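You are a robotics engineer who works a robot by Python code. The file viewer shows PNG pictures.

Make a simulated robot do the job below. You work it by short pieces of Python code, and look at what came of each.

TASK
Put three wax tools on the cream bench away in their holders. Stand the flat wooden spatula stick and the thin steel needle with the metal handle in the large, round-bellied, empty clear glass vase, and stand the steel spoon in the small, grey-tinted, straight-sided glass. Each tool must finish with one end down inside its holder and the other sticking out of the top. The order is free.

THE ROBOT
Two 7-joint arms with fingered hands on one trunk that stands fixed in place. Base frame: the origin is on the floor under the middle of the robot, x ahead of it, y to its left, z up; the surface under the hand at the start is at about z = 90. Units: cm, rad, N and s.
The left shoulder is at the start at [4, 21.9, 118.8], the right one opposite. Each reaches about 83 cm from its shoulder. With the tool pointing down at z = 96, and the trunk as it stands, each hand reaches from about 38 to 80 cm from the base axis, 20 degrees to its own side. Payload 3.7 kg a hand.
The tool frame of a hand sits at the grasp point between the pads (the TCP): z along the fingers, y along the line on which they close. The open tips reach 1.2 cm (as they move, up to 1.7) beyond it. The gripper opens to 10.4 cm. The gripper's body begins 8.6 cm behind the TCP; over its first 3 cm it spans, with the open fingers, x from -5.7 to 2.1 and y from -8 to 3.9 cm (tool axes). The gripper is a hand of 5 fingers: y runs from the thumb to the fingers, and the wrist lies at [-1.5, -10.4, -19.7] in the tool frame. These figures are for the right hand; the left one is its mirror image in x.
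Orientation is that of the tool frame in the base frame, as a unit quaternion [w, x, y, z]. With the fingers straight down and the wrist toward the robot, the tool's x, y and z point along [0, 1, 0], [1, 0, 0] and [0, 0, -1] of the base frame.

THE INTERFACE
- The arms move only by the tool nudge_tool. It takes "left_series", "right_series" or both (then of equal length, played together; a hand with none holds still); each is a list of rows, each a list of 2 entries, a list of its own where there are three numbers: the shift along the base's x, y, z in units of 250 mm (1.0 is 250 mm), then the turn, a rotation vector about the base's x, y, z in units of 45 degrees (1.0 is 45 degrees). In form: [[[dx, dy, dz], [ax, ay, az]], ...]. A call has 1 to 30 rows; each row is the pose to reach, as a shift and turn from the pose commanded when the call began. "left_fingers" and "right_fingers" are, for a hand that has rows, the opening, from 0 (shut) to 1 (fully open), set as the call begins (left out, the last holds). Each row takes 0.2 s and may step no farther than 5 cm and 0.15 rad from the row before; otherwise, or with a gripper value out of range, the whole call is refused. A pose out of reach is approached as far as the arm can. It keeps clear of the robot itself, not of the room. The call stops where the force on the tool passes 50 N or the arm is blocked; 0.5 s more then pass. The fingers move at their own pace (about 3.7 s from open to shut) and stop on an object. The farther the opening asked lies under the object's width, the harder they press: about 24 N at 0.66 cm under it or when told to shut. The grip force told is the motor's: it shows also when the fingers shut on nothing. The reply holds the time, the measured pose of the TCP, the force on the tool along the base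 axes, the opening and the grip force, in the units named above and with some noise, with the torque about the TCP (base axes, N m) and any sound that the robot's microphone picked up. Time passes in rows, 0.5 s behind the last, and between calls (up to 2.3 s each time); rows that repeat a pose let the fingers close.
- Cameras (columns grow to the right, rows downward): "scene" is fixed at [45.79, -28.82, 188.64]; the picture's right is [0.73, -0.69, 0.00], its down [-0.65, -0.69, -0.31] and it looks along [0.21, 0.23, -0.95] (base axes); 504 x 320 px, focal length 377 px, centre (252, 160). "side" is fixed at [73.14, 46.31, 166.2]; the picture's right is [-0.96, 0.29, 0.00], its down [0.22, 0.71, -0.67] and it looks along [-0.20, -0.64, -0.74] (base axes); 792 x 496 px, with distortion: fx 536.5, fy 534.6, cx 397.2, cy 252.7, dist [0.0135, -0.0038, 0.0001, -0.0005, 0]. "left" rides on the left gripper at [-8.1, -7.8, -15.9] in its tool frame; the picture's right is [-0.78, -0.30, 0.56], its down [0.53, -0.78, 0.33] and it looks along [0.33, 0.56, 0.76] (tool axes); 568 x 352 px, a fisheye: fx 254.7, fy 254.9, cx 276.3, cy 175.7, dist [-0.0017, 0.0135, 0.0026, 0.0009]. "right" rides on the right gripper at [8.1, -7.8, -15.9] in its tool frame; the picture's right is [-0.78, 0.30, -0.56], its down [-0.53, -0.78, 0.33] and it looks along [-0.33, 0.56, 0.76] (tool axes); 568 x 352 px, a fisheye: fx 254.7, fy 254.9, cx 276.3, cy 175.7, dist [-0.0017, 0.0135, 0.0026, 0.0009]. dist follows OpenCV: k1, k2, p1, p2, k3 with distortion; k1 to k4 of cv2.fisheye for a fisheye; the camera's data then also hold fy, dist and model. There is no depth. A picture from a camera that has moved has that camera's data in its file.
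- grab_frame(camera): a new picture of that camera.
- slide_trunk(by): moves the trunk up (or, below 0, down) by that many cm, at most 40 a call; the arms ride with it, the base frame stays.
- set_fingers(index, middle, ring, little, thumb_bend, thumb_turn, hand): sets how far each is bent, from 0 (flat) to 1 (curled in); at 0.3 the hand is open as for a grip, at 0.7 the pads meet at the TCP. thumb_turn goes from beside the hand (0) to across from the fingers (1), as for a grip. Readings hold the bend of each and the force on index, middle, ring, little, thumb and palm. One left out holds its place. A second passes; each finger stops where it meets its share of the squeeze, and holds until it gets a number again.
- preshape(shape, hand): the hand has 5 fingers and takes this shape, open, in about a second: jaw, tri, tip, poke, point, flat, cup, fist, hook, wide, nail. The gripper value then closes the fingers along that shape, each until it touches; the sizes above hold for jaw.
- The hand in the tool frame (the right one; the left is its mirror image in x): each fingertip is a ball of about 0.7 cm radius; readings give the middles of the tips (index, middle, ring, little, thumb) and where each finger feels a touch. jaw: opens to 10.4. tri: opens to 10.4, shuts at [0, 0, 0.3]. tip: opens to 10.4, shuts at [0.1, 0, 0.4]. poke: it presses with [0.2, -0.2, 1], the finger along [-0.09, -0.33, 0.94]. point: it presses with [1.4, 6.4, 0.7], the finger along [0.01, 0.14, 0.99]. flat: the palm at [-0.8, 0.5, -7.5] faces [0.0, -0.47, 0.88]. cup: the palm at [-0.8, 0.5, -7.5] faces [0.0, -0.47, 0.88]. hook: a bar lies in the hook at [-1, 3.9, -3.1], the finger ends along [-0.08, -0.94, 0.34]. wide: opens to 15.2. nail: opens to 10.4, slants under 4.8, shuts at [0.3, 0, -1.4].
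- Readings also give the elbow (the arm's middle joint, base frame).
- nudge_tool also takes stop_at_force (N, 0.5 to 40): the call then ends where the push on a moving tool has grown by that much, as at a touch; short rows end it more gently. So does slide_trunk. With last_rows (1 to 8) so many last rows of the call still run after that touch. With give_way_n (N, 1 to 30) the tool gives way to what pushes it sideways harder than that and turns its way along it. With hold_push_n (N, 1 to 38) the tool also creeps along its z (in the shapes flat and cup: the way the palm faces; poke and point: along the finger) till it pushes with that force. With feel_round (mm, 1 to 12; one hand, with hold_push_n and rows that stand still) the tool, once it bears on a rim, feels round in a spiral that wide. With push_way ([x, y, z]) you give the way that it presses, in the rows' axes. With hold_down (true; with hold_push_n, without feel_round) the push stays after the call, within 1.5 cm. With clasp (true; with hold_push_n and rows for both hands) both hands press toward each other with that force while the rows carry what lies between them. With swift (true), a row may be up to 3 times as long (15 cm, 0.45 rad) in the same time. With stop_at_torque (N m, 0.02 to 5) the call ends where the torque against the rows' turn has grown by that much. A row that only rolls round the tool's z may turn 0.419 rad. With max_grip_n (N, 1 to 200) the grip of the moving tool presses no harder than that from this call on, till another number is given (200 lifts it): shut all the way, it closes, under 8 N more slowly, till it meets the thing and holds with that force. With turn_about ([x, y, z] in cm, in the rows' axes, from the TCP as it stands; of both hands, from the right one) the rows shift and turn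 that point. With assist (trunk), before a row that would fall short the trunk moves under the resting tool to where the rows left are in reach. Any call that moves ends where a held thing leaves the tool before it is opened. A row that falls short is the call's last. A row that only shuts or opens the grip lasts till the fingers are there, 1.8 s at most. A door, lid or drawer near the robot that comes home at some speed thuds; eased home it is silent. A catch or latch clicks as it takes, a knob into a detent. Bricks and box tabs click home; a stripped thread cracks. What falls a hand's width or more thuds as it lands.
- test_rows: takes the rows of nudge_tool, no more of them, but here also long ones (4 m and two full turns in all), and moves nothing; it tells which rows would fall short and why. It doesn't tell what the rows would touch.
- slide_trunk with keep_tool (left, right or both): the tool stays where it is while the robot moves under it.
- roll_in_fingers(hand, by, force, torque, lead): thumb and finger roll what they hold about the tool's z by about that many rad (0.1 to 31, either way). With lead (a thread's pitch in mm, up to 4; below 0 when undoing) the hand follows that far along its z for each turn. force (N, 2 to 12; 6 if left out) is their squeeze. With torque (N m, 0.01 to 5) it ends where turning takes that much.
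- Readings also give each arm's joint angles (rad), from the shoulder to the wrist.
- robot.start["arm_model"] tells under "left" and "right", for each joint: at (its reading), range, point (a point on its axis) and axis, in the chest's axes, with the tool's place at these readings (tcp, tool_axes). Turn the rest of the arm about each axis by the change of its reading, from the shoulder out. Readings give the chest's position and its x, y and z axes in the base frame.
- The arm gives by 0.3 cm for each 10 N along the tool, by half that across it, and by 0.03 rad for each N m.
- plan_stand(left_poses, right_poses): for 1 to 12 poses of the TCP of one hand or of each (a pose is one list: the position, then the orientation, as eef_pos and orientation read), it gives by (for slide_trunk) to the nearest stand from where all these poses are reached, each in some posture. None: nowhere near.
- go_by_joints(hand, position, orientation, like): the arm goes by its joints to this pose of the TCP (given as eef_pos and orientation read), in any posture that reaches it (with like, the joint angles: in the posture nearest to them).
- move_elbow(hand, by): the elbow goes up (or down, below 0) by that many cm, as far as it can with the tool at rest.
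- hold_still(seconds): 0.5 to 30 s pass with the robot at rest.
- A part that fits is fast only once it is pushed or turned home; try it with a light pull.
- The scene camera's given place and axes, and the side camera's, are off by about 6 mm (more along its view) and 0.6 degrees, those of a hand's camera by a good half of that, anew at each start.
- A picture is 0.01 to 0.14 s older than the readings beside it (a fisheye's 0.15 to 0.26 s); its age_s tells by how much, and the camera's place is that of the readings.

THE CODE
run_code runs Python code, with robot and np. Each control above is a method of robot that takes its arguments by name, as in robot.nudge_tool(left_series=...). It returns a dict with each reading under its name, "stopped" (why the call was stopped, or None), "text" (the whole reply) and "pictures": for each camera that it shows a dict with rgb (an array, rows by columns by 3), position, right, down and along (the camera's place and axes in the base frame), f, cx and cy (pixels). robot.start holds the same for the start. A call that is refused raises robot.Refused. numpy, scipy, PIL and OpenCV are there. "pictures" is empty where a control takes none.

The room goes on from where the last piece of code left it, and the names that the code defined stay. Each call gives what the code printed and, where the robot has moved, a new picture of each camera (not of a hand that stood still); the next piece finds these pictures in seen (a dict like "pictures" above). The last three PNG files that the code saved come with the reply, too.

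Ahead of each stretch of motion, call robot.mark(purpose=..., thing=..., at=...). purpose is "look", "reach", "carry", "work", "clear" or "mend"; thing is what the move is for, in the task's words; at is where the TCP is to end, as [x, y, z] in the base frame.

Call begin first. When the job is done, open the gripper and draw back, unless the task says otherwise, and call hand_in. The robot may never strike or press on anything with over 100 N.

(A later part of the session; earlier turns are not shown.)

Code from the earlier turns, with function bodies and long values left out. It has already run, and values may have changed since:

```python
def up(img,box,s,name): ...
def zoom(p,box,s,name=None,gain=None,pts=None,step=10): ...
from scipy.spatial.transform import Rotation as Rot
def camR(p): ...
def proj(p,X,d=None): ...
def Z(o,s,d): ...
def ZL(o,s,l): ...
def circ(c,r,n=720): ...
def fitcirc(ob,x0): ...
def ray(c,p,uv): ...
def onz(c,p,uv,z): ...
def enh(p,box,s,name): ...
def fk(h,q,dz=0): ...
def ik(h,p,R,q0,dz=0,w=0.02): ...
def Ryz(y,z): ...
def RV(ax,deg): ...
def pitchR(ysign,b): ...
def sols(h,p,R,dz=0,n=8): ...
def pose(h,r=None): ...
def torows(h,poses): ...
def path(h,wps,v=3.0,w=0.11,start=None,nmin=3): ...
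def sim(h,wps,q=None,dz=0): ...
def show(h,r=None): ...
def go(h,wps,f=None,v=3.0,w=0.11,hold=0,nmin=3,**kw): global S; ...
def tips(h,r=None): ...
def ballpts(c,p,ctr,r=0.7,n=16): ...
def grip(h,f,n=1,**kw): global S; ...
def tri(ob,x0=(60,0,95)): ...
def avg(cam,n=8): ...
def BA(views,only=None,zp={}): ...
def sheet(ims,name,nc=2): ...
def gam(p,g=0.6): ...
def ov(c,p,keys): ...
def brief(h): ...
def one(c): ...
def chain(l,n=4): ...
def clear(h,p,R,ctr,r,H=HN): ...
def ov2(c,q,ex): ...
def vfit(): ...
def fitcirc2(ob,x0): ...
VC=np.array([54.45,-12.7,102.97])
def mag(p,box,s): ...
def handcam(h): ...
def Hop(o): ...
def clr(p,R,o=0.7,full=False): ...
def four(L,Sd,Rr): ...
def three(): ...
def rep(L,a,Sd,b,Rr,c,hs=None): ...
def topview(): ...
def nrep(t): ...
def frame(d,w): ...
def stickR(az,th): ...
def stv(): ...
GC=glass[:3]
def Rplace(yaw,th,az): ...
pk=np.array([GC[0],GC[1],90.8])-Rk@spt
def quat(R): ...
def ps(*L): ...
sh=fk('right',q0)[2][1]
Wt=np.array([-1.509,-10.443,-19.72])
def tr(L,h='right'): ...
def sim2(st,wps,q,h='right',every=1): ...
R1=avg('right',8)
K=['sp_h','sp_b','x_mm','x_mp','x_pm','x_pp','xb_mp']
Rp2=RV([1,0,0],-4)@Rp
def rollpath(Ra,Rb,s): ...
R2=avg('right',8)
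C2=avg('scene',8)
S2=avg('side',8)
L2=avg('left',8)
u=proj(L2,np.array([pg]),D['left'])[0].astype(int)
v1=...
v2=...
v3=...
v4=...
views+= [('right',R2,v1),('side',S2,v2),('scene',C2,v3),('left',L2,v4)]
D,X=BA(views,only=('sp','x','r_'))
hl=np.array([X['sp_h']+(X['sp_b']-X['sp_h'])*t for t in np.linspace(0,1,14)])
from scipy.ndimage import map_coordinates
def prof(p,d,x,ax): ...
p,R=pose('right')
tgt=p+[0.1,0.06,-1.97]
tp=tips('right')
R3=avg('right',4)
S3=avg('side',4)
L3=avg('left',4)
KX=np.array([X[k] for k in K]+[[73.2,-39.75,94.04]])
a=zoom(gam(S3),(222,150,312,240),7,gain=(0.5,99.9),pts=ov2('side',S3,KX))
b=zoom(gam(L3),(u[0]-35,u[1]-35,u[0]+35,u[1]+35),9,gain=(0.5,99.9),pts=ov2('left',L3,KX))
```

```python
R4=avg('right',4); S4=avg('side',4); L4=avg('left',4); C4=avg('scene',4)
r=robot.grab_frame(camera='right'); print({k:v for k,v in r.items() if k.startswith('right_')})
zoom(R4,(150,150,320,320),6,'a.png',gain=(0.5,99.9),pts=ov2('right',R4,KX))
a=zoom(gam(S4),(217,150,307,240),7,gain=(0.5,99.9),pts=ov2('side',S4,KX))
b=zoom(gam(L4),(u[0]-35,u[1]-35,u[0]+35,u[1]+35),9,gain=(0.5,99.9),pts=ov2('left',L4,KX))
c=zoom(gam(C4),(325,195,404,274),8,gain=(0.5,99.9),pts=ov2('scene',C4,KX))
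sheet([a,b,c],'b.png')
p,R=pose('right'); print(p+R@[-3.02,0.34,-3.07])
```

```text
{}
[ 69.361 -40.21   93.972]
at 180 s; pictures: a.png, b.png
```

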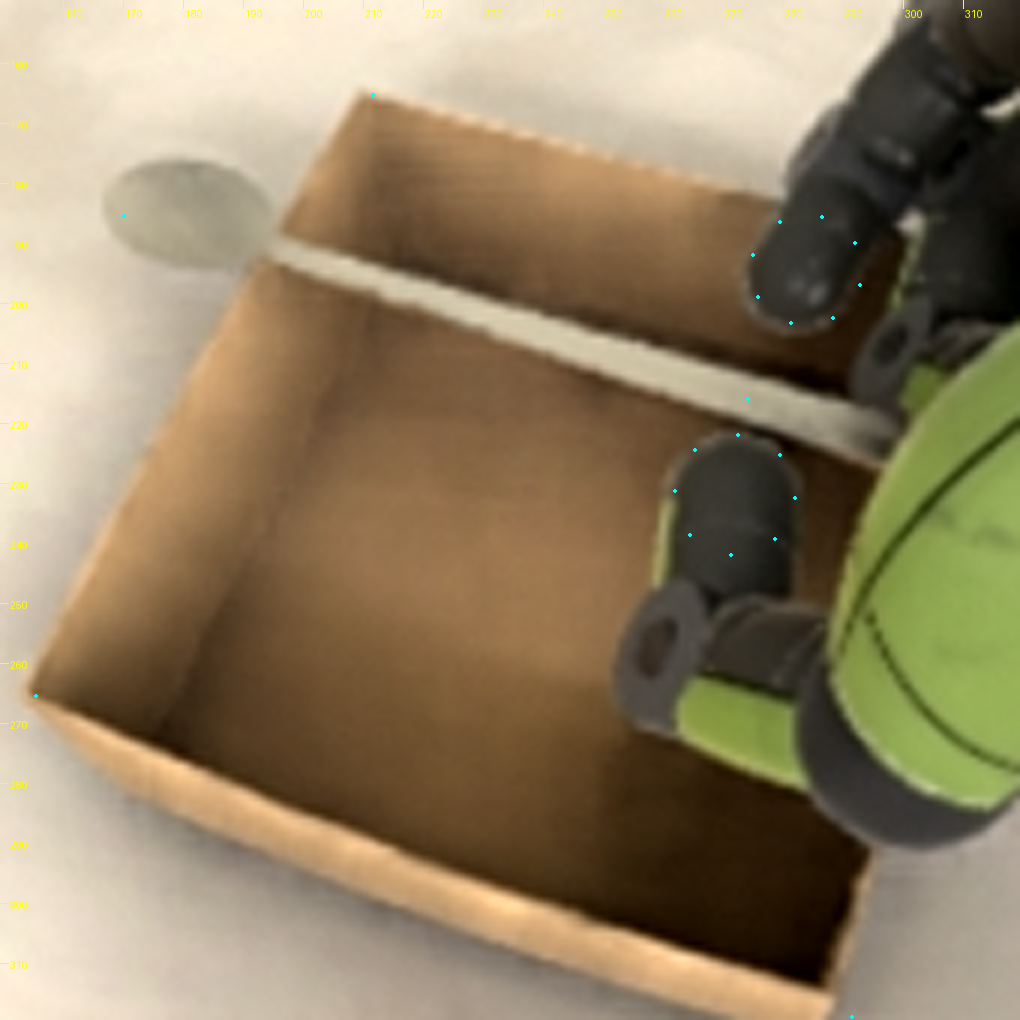

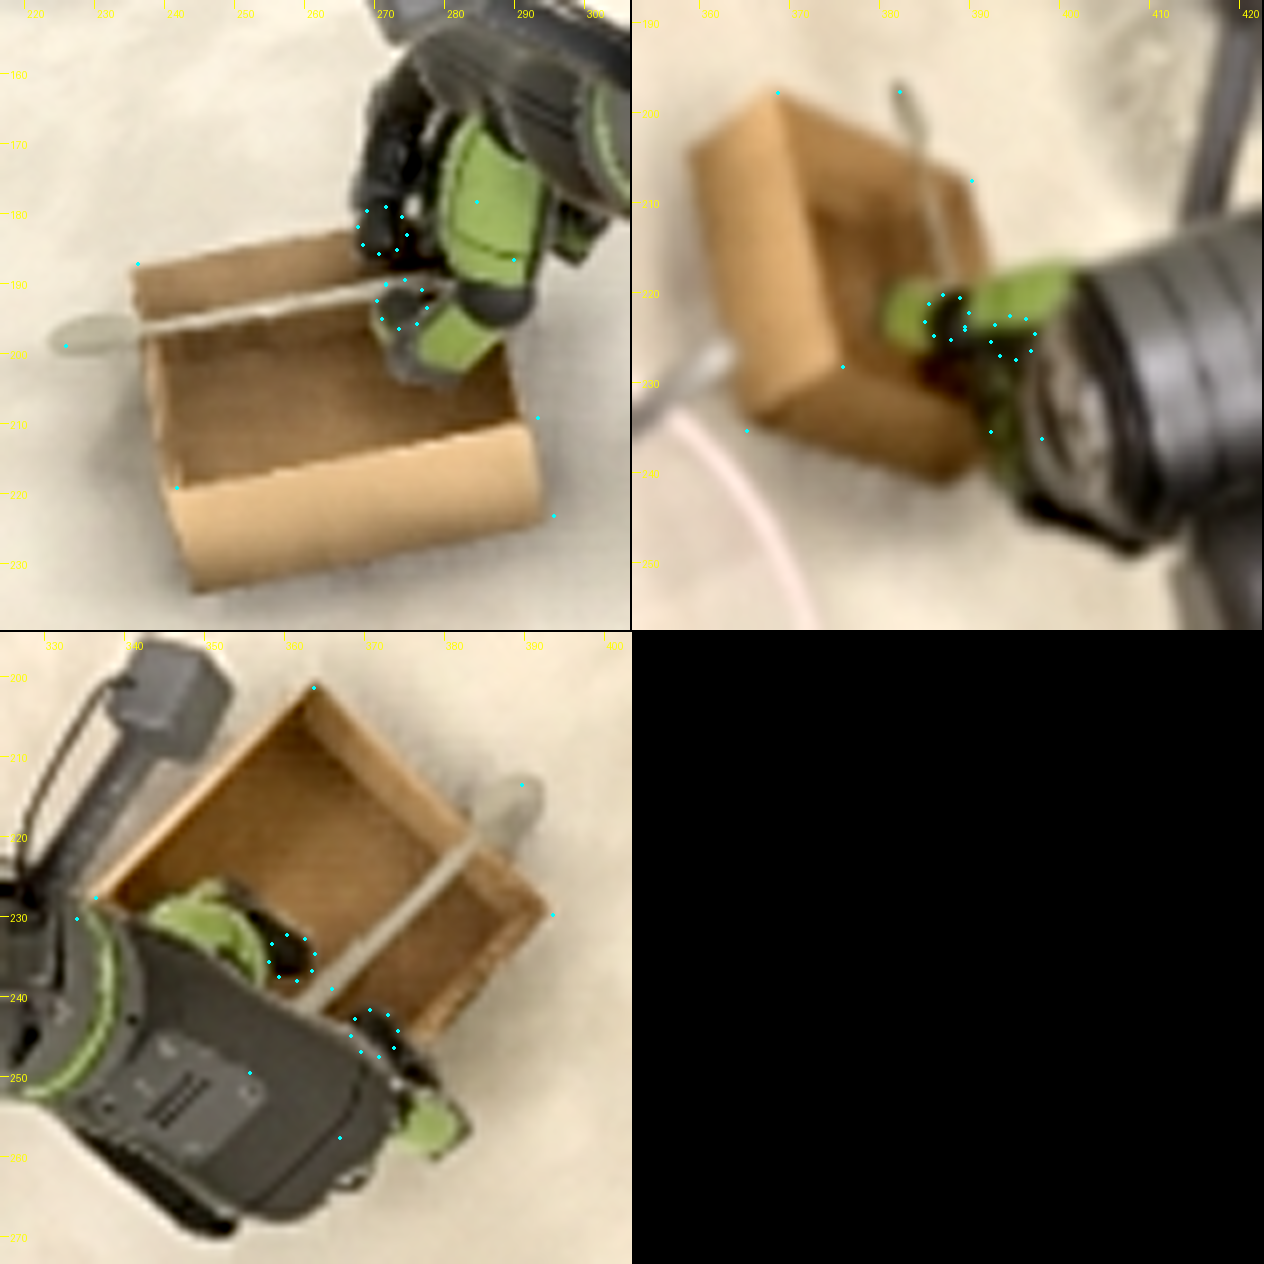

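```python
grip('right',0,n=2,max_grip_n=7)
show('right'); tp=tips('right'); print(tp[[0,4]])
R5=avg('right',3); S5=avg('side',3); L5=avg('left',3); C5=avg('scene',3)
zoom(R5,(150,150,320,320),6,'a.png',gain=(0.5,99.9),pts=ov2('right',R5,KX))
a=zoom(gam(S5),(217,150,307,240),7,gain=(0.5,99.9),pts=ov2('side',S5,KX))
b=zoom(gam(L5),(u[0]-35,u[1]-35,u[0]+35,u[1]+35),9,gain=(0.5,99.9),pts=ov2('left',L5,KX))
c=zoom(gam(C5),(325,195,404,274),8,gain=(0.5,99.9),pts=ov2('scene',C5,KX))
sheet([a,b,c],'b.png')
```

```text
stopped None t 183.8
  eef_pos [73.64, -39.9, 93.18]
  orientation [0.033, 0.953, 0.009, 0.301]
  force [-0.5, -0.2, 0.4]
  ft_torque [0.0, -0.01, 0.0]
  opening 0.08
  grasp_force 3.2
  bend [0.76, 0.98, 1.0, 1.0, 0.5, 1.0]
  finger forces [2.9, 0.0, 0.0, 0.0, 2.7, 0.0]
  fingertips [[0.41, 0.62, -1.31], [-0.8, -0.39, -5.49], [-2.5, -0.75, -6.26], [-3.62, -0.63, -6.83], [0.29, -1.06, -1.52]]
  joint angles [1.152, 0.396, -0.878, 0.754, 0.07, -1.278, 2.089]
  elbow [31.76, -32.84, 107.71]
  right_touch [[0.21, 0.1, -1.02], None, None, None, [0.07, -0.64, -1.06]]
[[ 73.222 -40.428  94.527]
 [ 73.007 -38.744  94.515]]
at 192 s; pictures: scene, right, side, a.png, b.png
```

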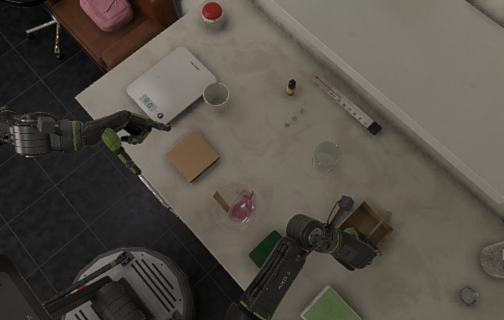

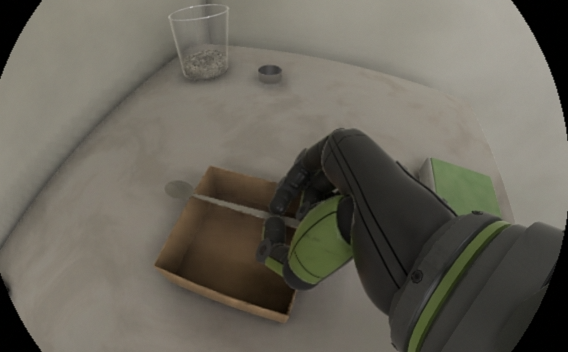

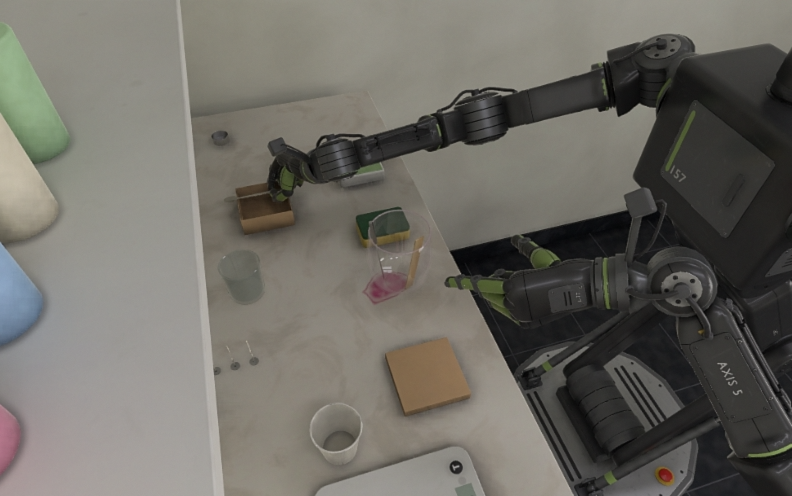

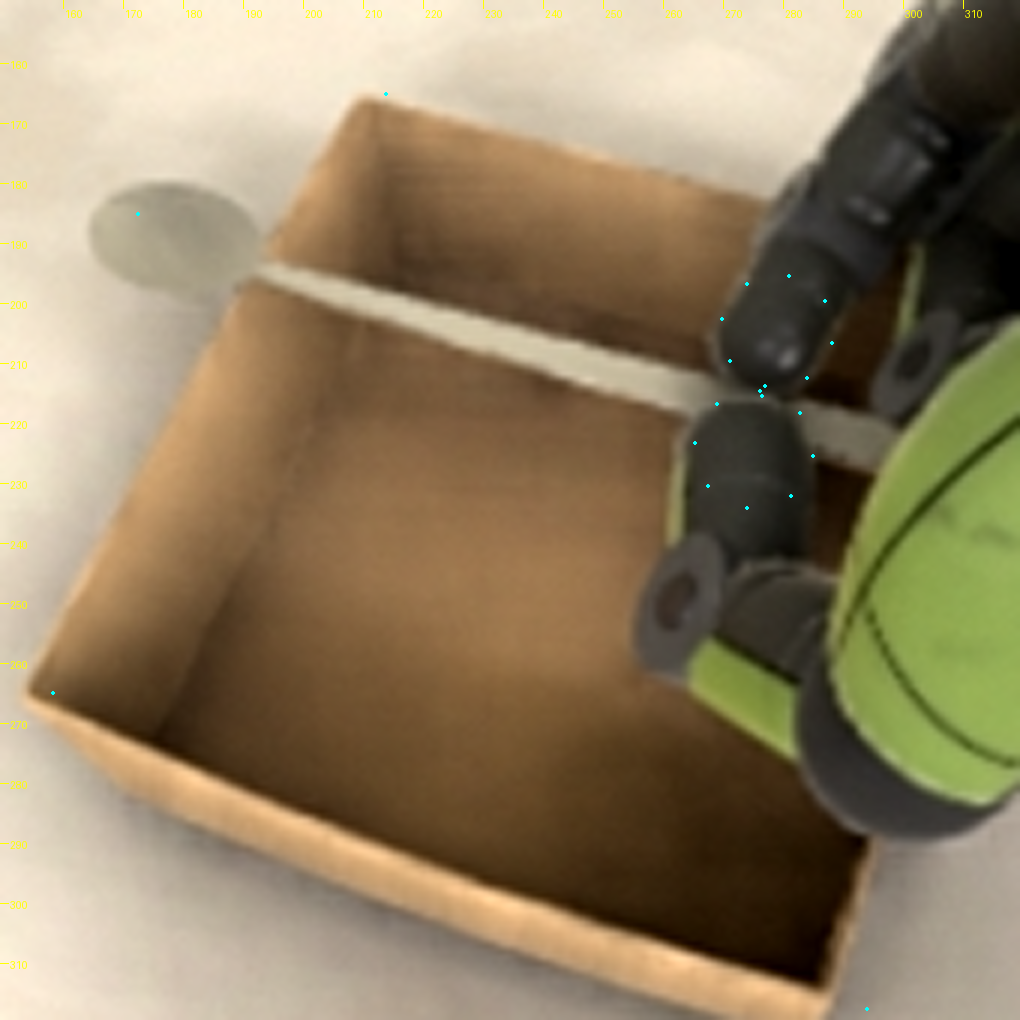

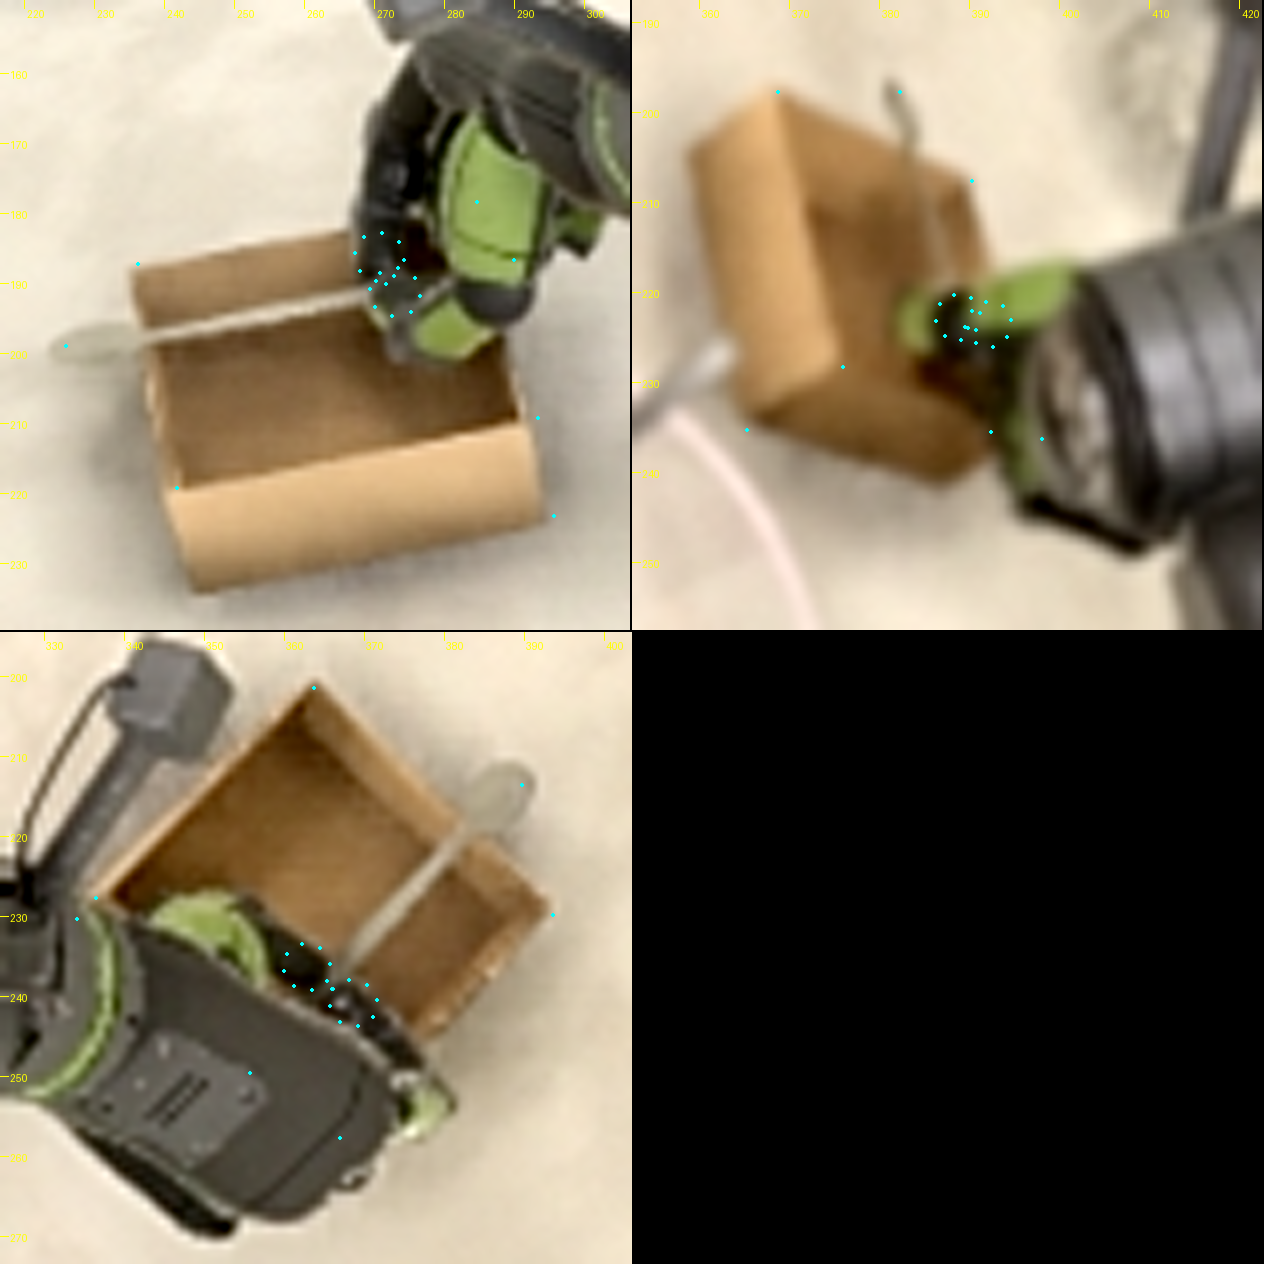

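```python
p,R=pose('right')
robot.mark(purpose='carry',thing='steel spoon',at=[float(v) for v in pk])
go('right',[(p+[0,0,3.0],R)],nmin=6)
show('right'); tp=tips('right'); print(tp[[0,4]])
R6=avg('right',3); S6=avg('side',3); L6=avg('left',3); C6=avg('scene',3)
zoom(R6,(150,150,320,320),6,'a.png',gain=(0.5,99.9),pts=ov2('right',R6,KX))
a=zoom(gam(S6),(217,150,307,240),7,gain=(0.5,99.9),pts=ov2('side',S6,KX))
b=zoom(gam(L6),(u[0]-35,u[1]-35,u[0]+35,u[1]+35),9,gain=(0.5,99.9),pts=ov2('left',L6,KX))
c=zoom(gam(C6),(325,195,404,274),8,gain=(0.5,99.9),pts=ov2('scene',C6,KX))
sheet([a,b,c],'b.png')
```

```text
stopped None t 194.3
  eef_pos [73.66, -39.87, 96.09]
  orientation [0.033, 0.953, 0.009, 0.301]
  force [0.2, 0.0, -0.5]
  ft_torque [0.03, 0.01, 0.05]
  opening 0.15
  grasp_force 3.0
  bend [0.75, 0.98, 0.99, 1.0, 1.0, 1.0]
  finger forces [2.1, 0.0, 0.0, 0.0, 1.7, 0.0]
  fingertips [[0.41, 0.62, -1.31], [-0.75, -0.41, -5.46], [-2.5, -0.61, -6.17], [-3.64, -0.55, -6.76], [0.3, -1.03, -1.67]]
  joint angles [1.196, 0.421, -0.902, 0.801, 0.115, -1.333, 2.065]
  elbow [32.26, -33.53, 109.24]
  right_touch [[0.19, 0.11, -0.79], None, None, None, [0.19, -0.54, -1.09]]
[[ 73.242 -40.398  97.437]
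 [ 72.949 -38.735  97.555]]
at 202 s; pictures: scene, right, side, a.png, b.png
```

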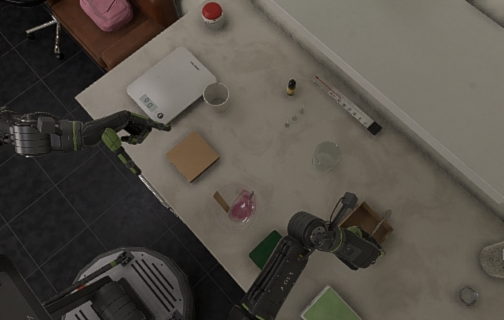

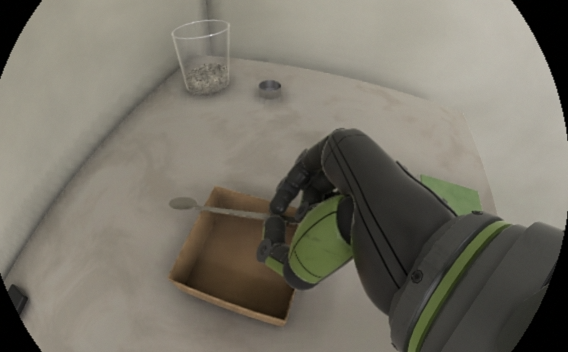

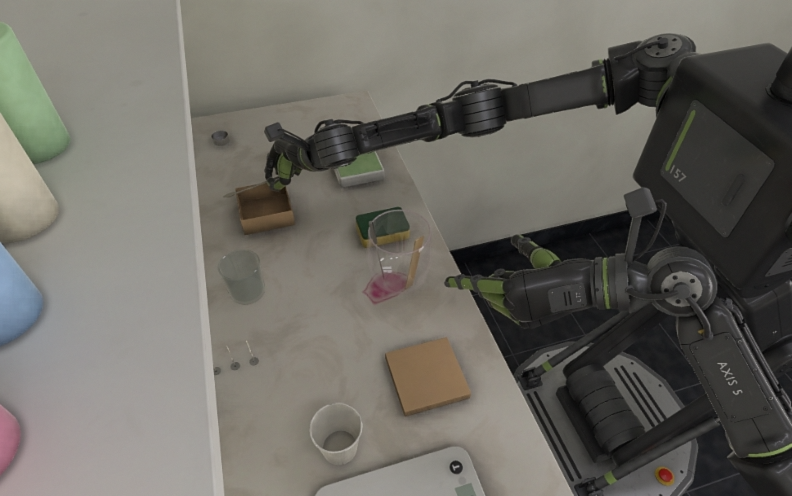

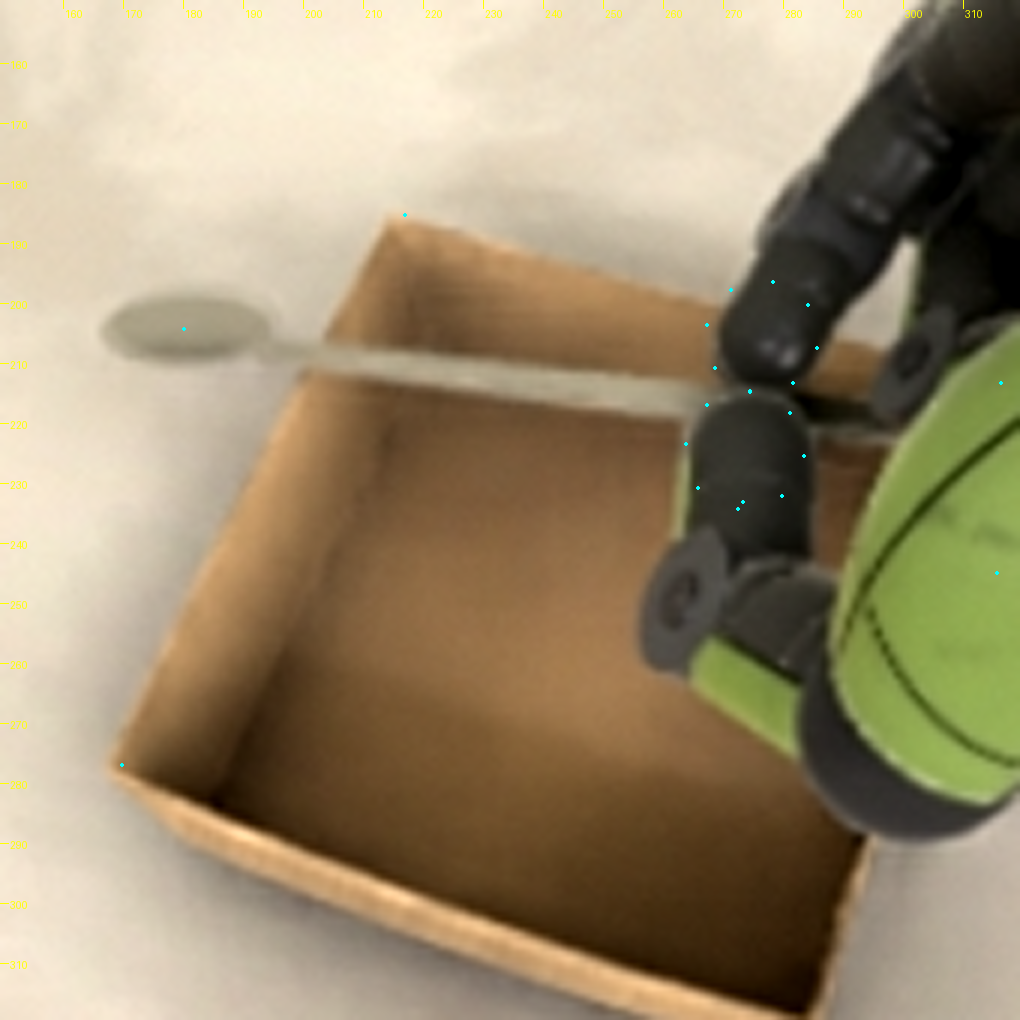

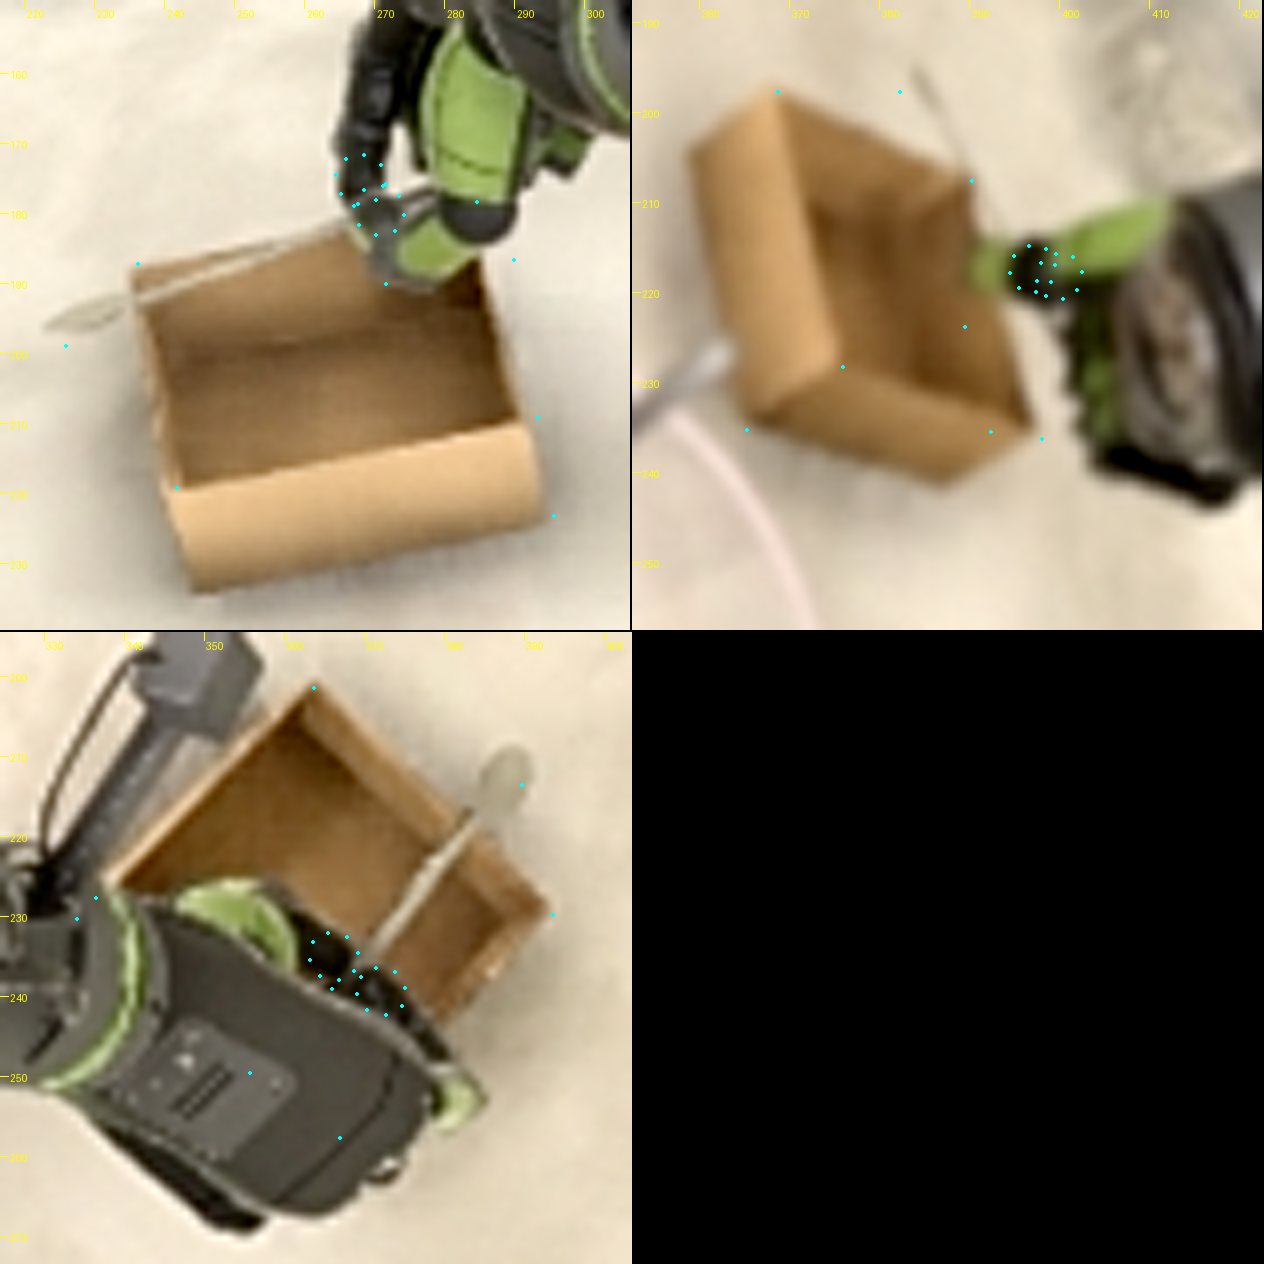

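```python
R7=avg('right',3)
S=robot.hold_still(seconds=0.5); show('right')
a=zoom(R6,(160,185,310,250),7,gain=(0.5,99.9)); b=zoom(R7,(160,185,310,250),7,gain=(0.5,99.9)); sheet([a,b],'a.png',nc=1)
ob=[('right',R6,ZL((150,150),6,[(101,331)])[0]),('side',S6,ZL((217,150),7,[(44,326)])[0]),('scene',C6,ZL((325,195),8,[(525,749-632)])[0]),('left',L6,ZL((u[0]-35,u[1]-35),9,[(914-632,65)])[0])]
print(tri(ob))
```

```text
stopped None t 206.2
  eef_pos [73.65, -39.86, 96.07]
  orientation [0.033, 0.953, 0.009, 0.301]
  force [0.3, -0.5, 0.6]
  ft_torque [0.02, 0.01, 0.02]
  opening 0.03
  grasp_force 2.8
  bend [0.76, 0.97, 0.99, 1.0, 0.5, 1.0]
  finger forces [3.2, 0.0, 0.0, 0.0, 3.0, 0.0]
  fingertips [[0.41, 0.62, -1.31], [-0.8, -0.46, -5.33], [-2.5, -0.61, -6.17], [-3.64, -0.55, -6.76], [0.21, -1.09, -1.48]]
  joint angles [1.196, 0.421, -0.902, 0.801, 0.113, -1.333, 2.066]
  elbow [32.21, -33.6, 109.36]
  right_touch [[0.14, -0.05, -0.84], None, None, None, [0.25, -0.58, -0.97]]
(array([ 82.556, -38.509,  95.662]), np.float64(1.8))
at 207 s; pictures: scene, side, a.png
```

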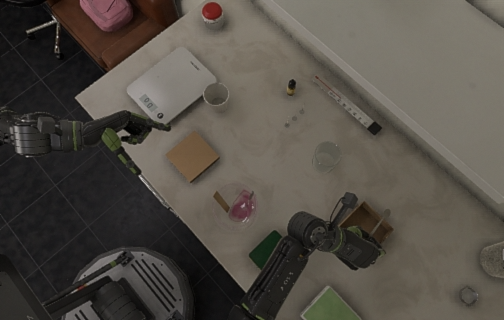

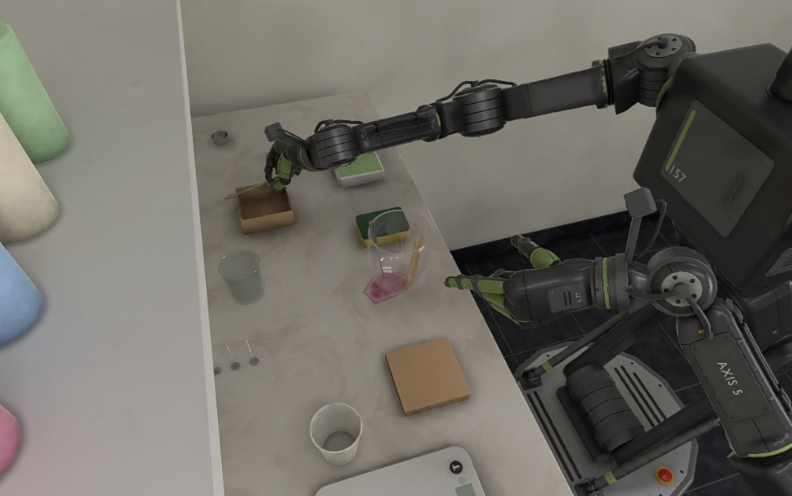

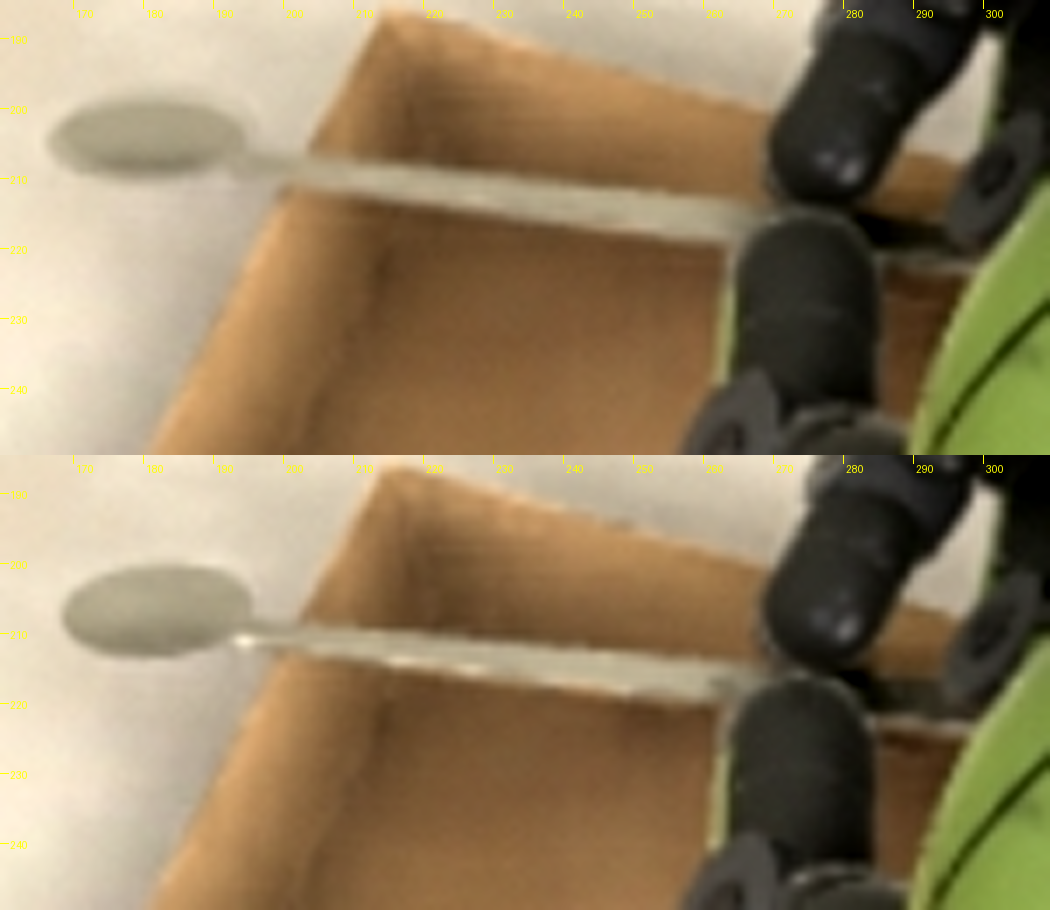

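```python
p,R=pose('right'); gpt=np.array([0.2,-0.3,-0.9])
spt=R.T@(np.array([82.5,-38.5,95.2])-p); spd=(spt-gpt)/np.linalg.norm(spt-gpt); print(spt,spd,np.linalg.norm(spt-gpt))
CAM=np.array([8.6,-8.6,-17.0]); NT=np.array([59.0,-13.8,105.25])
def vclear(c):
    rad=np.hypot(c[0]-VC[0],c[1]-VC[1])-5.7
    return min(np.hypot(rad,max(c[2]-103,0)),np.linalg.norm(c-NT))
def sponge(c):
    d=np.maximum(np.maximum(np.array([49.5,-28.6,0])-c,c-np.array([58.7,-22.5,93.2])),0); return np.linalg.norm(d)
out=[]
for yaw in range(-30,31,5):
  for th in (0,5,10,15,20):
    for az in (range(90,271,30) if th else [180]):
        Rq=RV([0,0,1],180+yaw)@pitchR(-1,145)
        d=Rq@spd; ax=np.cross(d,[0,0,-1]); Rq=Rot.from_rotvec(ax/np.linalg.norm(ax)*np.arccos(-d[2])).as_matrix()@Rq
        Rq=RV([-np.sin(np.radians(az)),np.cos(np.radians(az)),0],th)@Rq
        pq=np.array([GC[0],GC[1],90.9])-Rq@spt; w=pq+Rq@Wt; c=pq+Rq@CAM
        dist=max(np.linalg.norm(w-sh),np.linalg.norm(w+[0,0,8]-sh))
        if dist<59: out.append((yaw,th,az,round(dist,1),round(vclear(c),1),round(sponge(c),1),round(clear('right',pq,Rq,np.array([GC[0],GC[1],97.32]),3.4),2),int(np.degrees(Rot.from_matrix(Rq@R.T).magnitude())),w.round(0),c.round(0)))
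out.sort(key=lambda o:-min(o[4],o[5]+3))
for o in out[:25]: print(o)
```

```text
[ 6.797 -1.44   5.715] [ 0.701 -0.121  0.703] 9.411327493276577
(-5, 20, 180, np.float64(58.6), np.float64(8.1), np.float64(4.6), np.float64(1.64), 168, array([ 61., -29., 108.]), array([ 60., -25.,  98.]))
(-10, 15, 180, np.float64(58.9), np.float64(6.6), np.float64(6.3), np.float64(1.84), 164, array([ 62., -28., 109.]), array([ 60., -24.,  99.]))
(-15, 20, 210, np.float64(58.5), np.float64(6.5), np.float64(4.4), np.float64(1.6), 153, array([ 61., -30., 106.]), array([ 59., -24.,  98.]))
(-10, 20, 180, np.float64(57.8), np.float64(6.4), np.float64(4.3), np.float64(1.63), 164, array([ 60., -28., 107.]), array([ 59., -24.,  98.]))
(-5, 20, 150, np.float64(58.4), np.float64(6.3), np.float64(6.6), np.float64(1.71), 175, array([ 62., -25., 110.]), array([ 60., -23., 100.]))
(-10, 15, 150, np.float64(59.0), np.float64(5.4), np.float64(7.7), np.float64(1.96), 169, array([ 62., -25., 111.]), array([ 60., -22., 101.]))
(-15, 15, 180, np.float64(58.1), np.float64(5.0), np.float64(6.2), np.float64(1.82), 160, array([ 61., -26., 109.]), array([ 59., -22.,  99.]))
(-20, 15, 210, np.float64(58.4), np.float64(4.9), np.float64(6.5), np.float64(1.76), 151, array([ 61., -28., 108.]), array([ 59., -22., 100.]))
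(-20, 20, 210, np.float64(57.7), np.float64(4.9), np.float64(4.6), np.float64(1.6), 149, array([ 60., -28., 106.]), array([ 59., -22.,  98.]))
(-15, 20, 180, np.float64(57.0), np.float64(4.7), np.float64(4.2), np.float64(1.63), 160, array([ 60., -26., 107.]), array([ 59., -22.,  97.]))
(-10, 20, 150, np.float64(57.7), np.float64(4.7), np.float64(6.2), np.float64(1.71), 170, array([ 61., -24., 110.]), array([ 59., -22.,  99.]))
(-30, 20, 240, np.float64(58.7), np.float64(4.0), np.float64(8.0), np.float64(1.63), 137, array([ 61., -28., 108.]), array([ 60., -21., 101.]))
(-20, 10, 180, np.float64(58.8), np.float64(3.8), np.float64(8.3), np.float64(2.04), 156, array([ 62., -25., 110.]), array([ 60., -21., 101.]))
(-15, 15, 150, np.float64(58.2), np.float64(3.8), np.float64(7.6), np.float64(1.97), 165, array([ 62., -24., 110.]), array([ 60., -21., 100.]))
(-25, 10, 210, np.float64(58.8), np.float64(3.4), np.float64(8.8), np.float64(1.97), 149, array([ 62., -26., 110.]), array([ 60., -20., 102.]))
(-20, 15, 180, np.float64(57.4), np.float64(3.4), np.float64(6.4), np.float64(1.81), 156, array([ 61., -25., 109.]), array([ 59., -21.,  99.]))
(-25, 15, 210, np.float64(57.8), np.float64(3.3), np.float64(7.0), np.float64(1.76), 147, array([ 61., -26., 108.]), array([ 59., -20., 100.]))
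(-25, 20, 210, np.float64(57.0), np.float64(3.3), np.float64(5.2), np.float64(1.6), 145, array([ 59., -27., 106.]), array([ 59., -21.,  98.]))
(-20, 10, 150, np.float64(59.0), np.float64(3.1), np.float64(9.2), np.float64(2.2), 159, array([ 63., -23., 111.]), array([ 60., -19., 102.]))
(-20, 20, 180, np.float64(56.3), np.float64(3.1), np.float64(4.5), np.float64(1.62), 155, array([ 59., -25., 107.]), array([ 58., -21.,  97.]))
(-15, 20, 150, np.float64(57.0), np.float64(3.1), np.float64(6.1), np.float64(1.69), 166, array([ 60., -23., 109.]), array([ 59., -20.,  99.]))
(-25, 10, 180, np.float64(58.2), np.float64(2.4), np.float64(8.8), np.float64(2.03), 152, array([ 62., -24., 110.]), array([ 60., -19., 101.]))
(-20, 15, 150, np.float64(57.6), np.float64(2.3), np.float64(7.9), np.float64(1.94), 161, array([ 61., -22., 110.]), array([ 59., -19., 100.]))
(-15, 20, 120, np.float64(59.0), np.float64(2.3), np.float64(9.6), np.float64(1.7), 171, array([ 63., -20., 112.]), array([ 60., -18., 102.]))
(-30, 10, 210, np.float64(58.3), np.float64(2.1), np.float64(9.6), np.float64(1.97), 145, array([ 62., -24., 110.]), array([ 60., -18., 102.]))
at 207 s; pictures: none, as the robot has not moved
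```

```python
def Rpl(yaw,th,az):
    Rq=RV([0,0,1],180+yaw)@pitchR(-1,145)
    d=Rq@spd; ax=np.cross(d,[0,0,-1]); Rq=Rot.from_rotvec(ax/np.linalg.norm(ax)*np.arccos(-d[2])).as_matrix()@Rq
    return RV([-np.sin(np.radians(az)),np.cos(np.radians(az)),0],th)@Rq
Rk=Rpl(-8,16,175); pk=np.array([GC[0]-0.2,GC[1],90.9])-Rk@spt; ph=pk+[0,0,8.6]
p,R=pose('right'); wa=p+R@Wt; wb=ph+Rk@Wt
n=30; sp_=np.minimum(1,np.minimum(np.arange(1,n+1),np.arange(n,0,-1))/4); ss=np.cumsum(sp_)/sp_.sum()
P=[]
for s in ss:
    Rr=rollpath(R,Rk,s); w=wa+(wb-wa)*s+np.array([-1.5,-3.0,0.5])*np.sin(np.pi*s); P.append((w-Rr@Wt,Rr))
for pp,Rr in P[::3]+[P[-1]]: print(pp.round(1),'bowl',(pp+Rr@spt).round(1),'cam',(pp+Rr@CAM).round(0),round(vclear(pp+Rr@CAM),1),'wr',(pp+Rr@Wt).round(0))
mn=min(vclear(pp+Rr@CAM) for pp,Rr in P); t=tr(P); print(mn,t); print(tr(P[2::3]+[(pk,Rk)]))
if mn>7 and t.startswith('every row'):
    robot.mark(purpose='carry',thing='steel spoon',at=[float(v) for v in pk])
    S=robot.nudge_tool(right_series=torows('right',P)); show('right')
```

```text
[ 73.8 -40.   96.4] bowl [ 82.6 -38.5  95.5] cam [ 71. -30. 114.] 21.4 wr [ 61. -28. 111.]
[ 75.3 -40.9  99.1] bowl [ 83.8 -38.2  97.8] cam [ 71. -28. 115.] 20.7 wr [ 61. -29. 111.]
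[ 77.3 -41.  102.7] bowl [ 85.  -36.9 100.5] cam [ 70. -26. 115.] 19.2 wr [ 60. -30. 112.]
[ 79.1 -39.8 106. ] bowl [ 85.9 -34.8 102.6] cam [ 68. -24. 115.] 17.1 wr [ 60. -31. 113.]
[ 80.6 -37.3 108.6] bowl [ 86.2 -32.  103.9] cam [ 67. -23. 114.] 14.7 wr [ 60. -31. 114.]
[ 81.6 -33.9 110.3] bowl [ 86.  -28.8 104.4] cam [ 65. -22. 113.] 12.3 wr [ 60. -31. 115.]
[ 82.  -29.9 111.2] bowl [ 85.4 -25.5 104.1] cam [ 63. -21. 111.] 10.4 wr [ 60. -31. 116.]
[ 81.8 -25.6 111.1] bowl [ 84.3 -22.5 103.1] cam [ 61. -22. 110.] 8.7 wr [ 61. -30. 116.]
[ 81.  -21.7 110.2] bowl [ 82.9 -20.1 101.6] cam [ 60. -23. 109.] 8.0 wr [ 61. -29. 117.]
[ 79.8 -18.6 108.8] bowl [ 81.5 -18.6  99.9] cam [ 60. -24. 108.] 8.2 wr [ 62. -28. 118.]
[ 79.4 -17.9 108.3] bowl [ 81.1 -18.3  99.5] cam [ 60. -24. 108.] 8.5 wr [ 62. -28. 118.]
7.942065334203809 every row is in reach
right fingertips at the last pose, as now bent (base frame): [[78.1, -17.1, 108.8], [75.0, -18.2, 111.6], [75.1, -18.6, 113.5], [75.2, -18.8, 114.8], [77.9, -18.8, 108.8]]
every row is in reach
right fingertips at the last pose, as now bent (base frame): [[78.1, -17.1, 100.2], [75.0, -18.2, 103.0], [75.1, -18.6, 104.9], [75.2, -18.8, 106.2], [77.9, -18.8, 100.2]]
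stopped None t 215.8
  eef_pos [79.4, -17.83, 108.38]
  orientation [0.51, 0.081, 0.856, 0.03]
  force [-0.1, 0.3, 0.9]
  ft_torque [0.01, 0.03, 0.01]
  opening 0.0
  grasp_force 3.1
  bend [0.76, 0.97, 0.99, 1.0, 0.5, 1.0]
  finger forces [3.0, 0.1, 0.0, 0.1, 3.0, 0.1]
  fingertips [[0.41, 0.62, -1.31], [-0.8, -0.46, -5.33], [-2.5, -0.61, -6.17], [-3.64, -0.55, -6.76], [0.21, -1.09, -1.48]]
  joint angles [1.7, 0.466, -1.96, 0.815, -0.147, 0.36, 0.808]
  elbow [33.29, -34.89, 122.2]
  right_touch [[0.16, 0.09, -0.7], None, None, None, [0.31, -0.53, -0.94]]
at 216 s; pictures: scene, right, side
```

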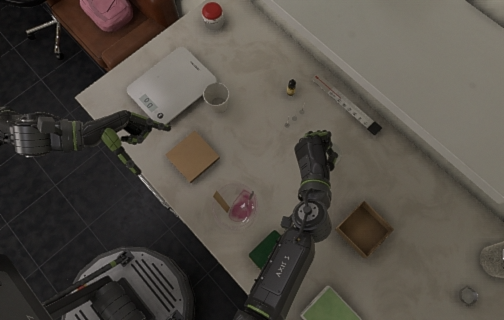

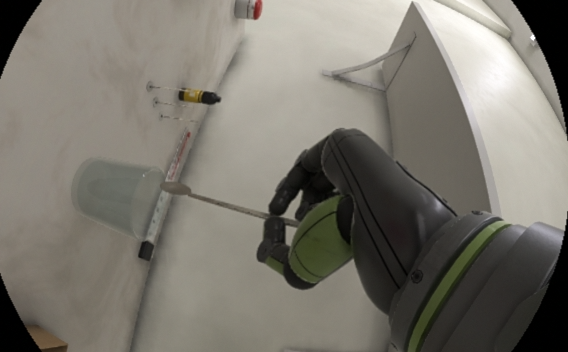

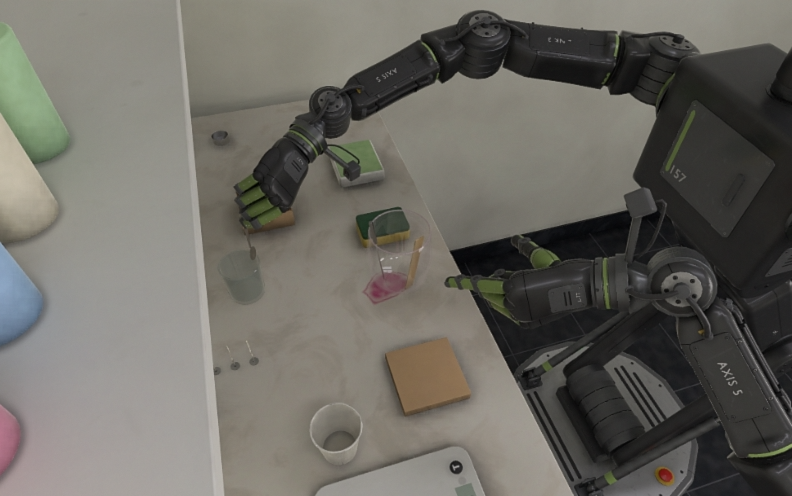

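```python
R8=one('right'); S8=one('side'); L8=one('left'); tp=tips('right')
th_=np.linspace(0,2*np.pi,16,endpoint=False)
rim=np.c_[GC[0]+3.47*np.cos(th_),GC[1]+3.47*np.sin(th_),np.full(16,97.32)]
base=np.c_[GC[0]+2.9*np.cos(th_),GC[1]+2.9*np.sin(th_),np.full(16,90.0)]
GX=np.vstack([rim,base])
zoom(R8,(60,140,310,260),5,'a.png',gain=(0.5,99.9),pts=ov2('right',R8,GX))
ul=proj(L8,np.array([[81,-18,100.]]),D['left'])[0].astype(int); print(ul)
a=zoom(S8,(205,210,290,310),8,gain=(0.5,99.9),pts=ov2('side',S8,GX))
b=zoom(L8,(ul[0]-50,ul[1]-50,ul[0]+50,ul[1]+50),8,gain=(0.5,99.9),pts=ov2('left',L8,GX))
a.save('b.png'); b.save('c.png')
```

```text
[342 160]
at 219 s; pictures: a.png, b.png, c.png
```

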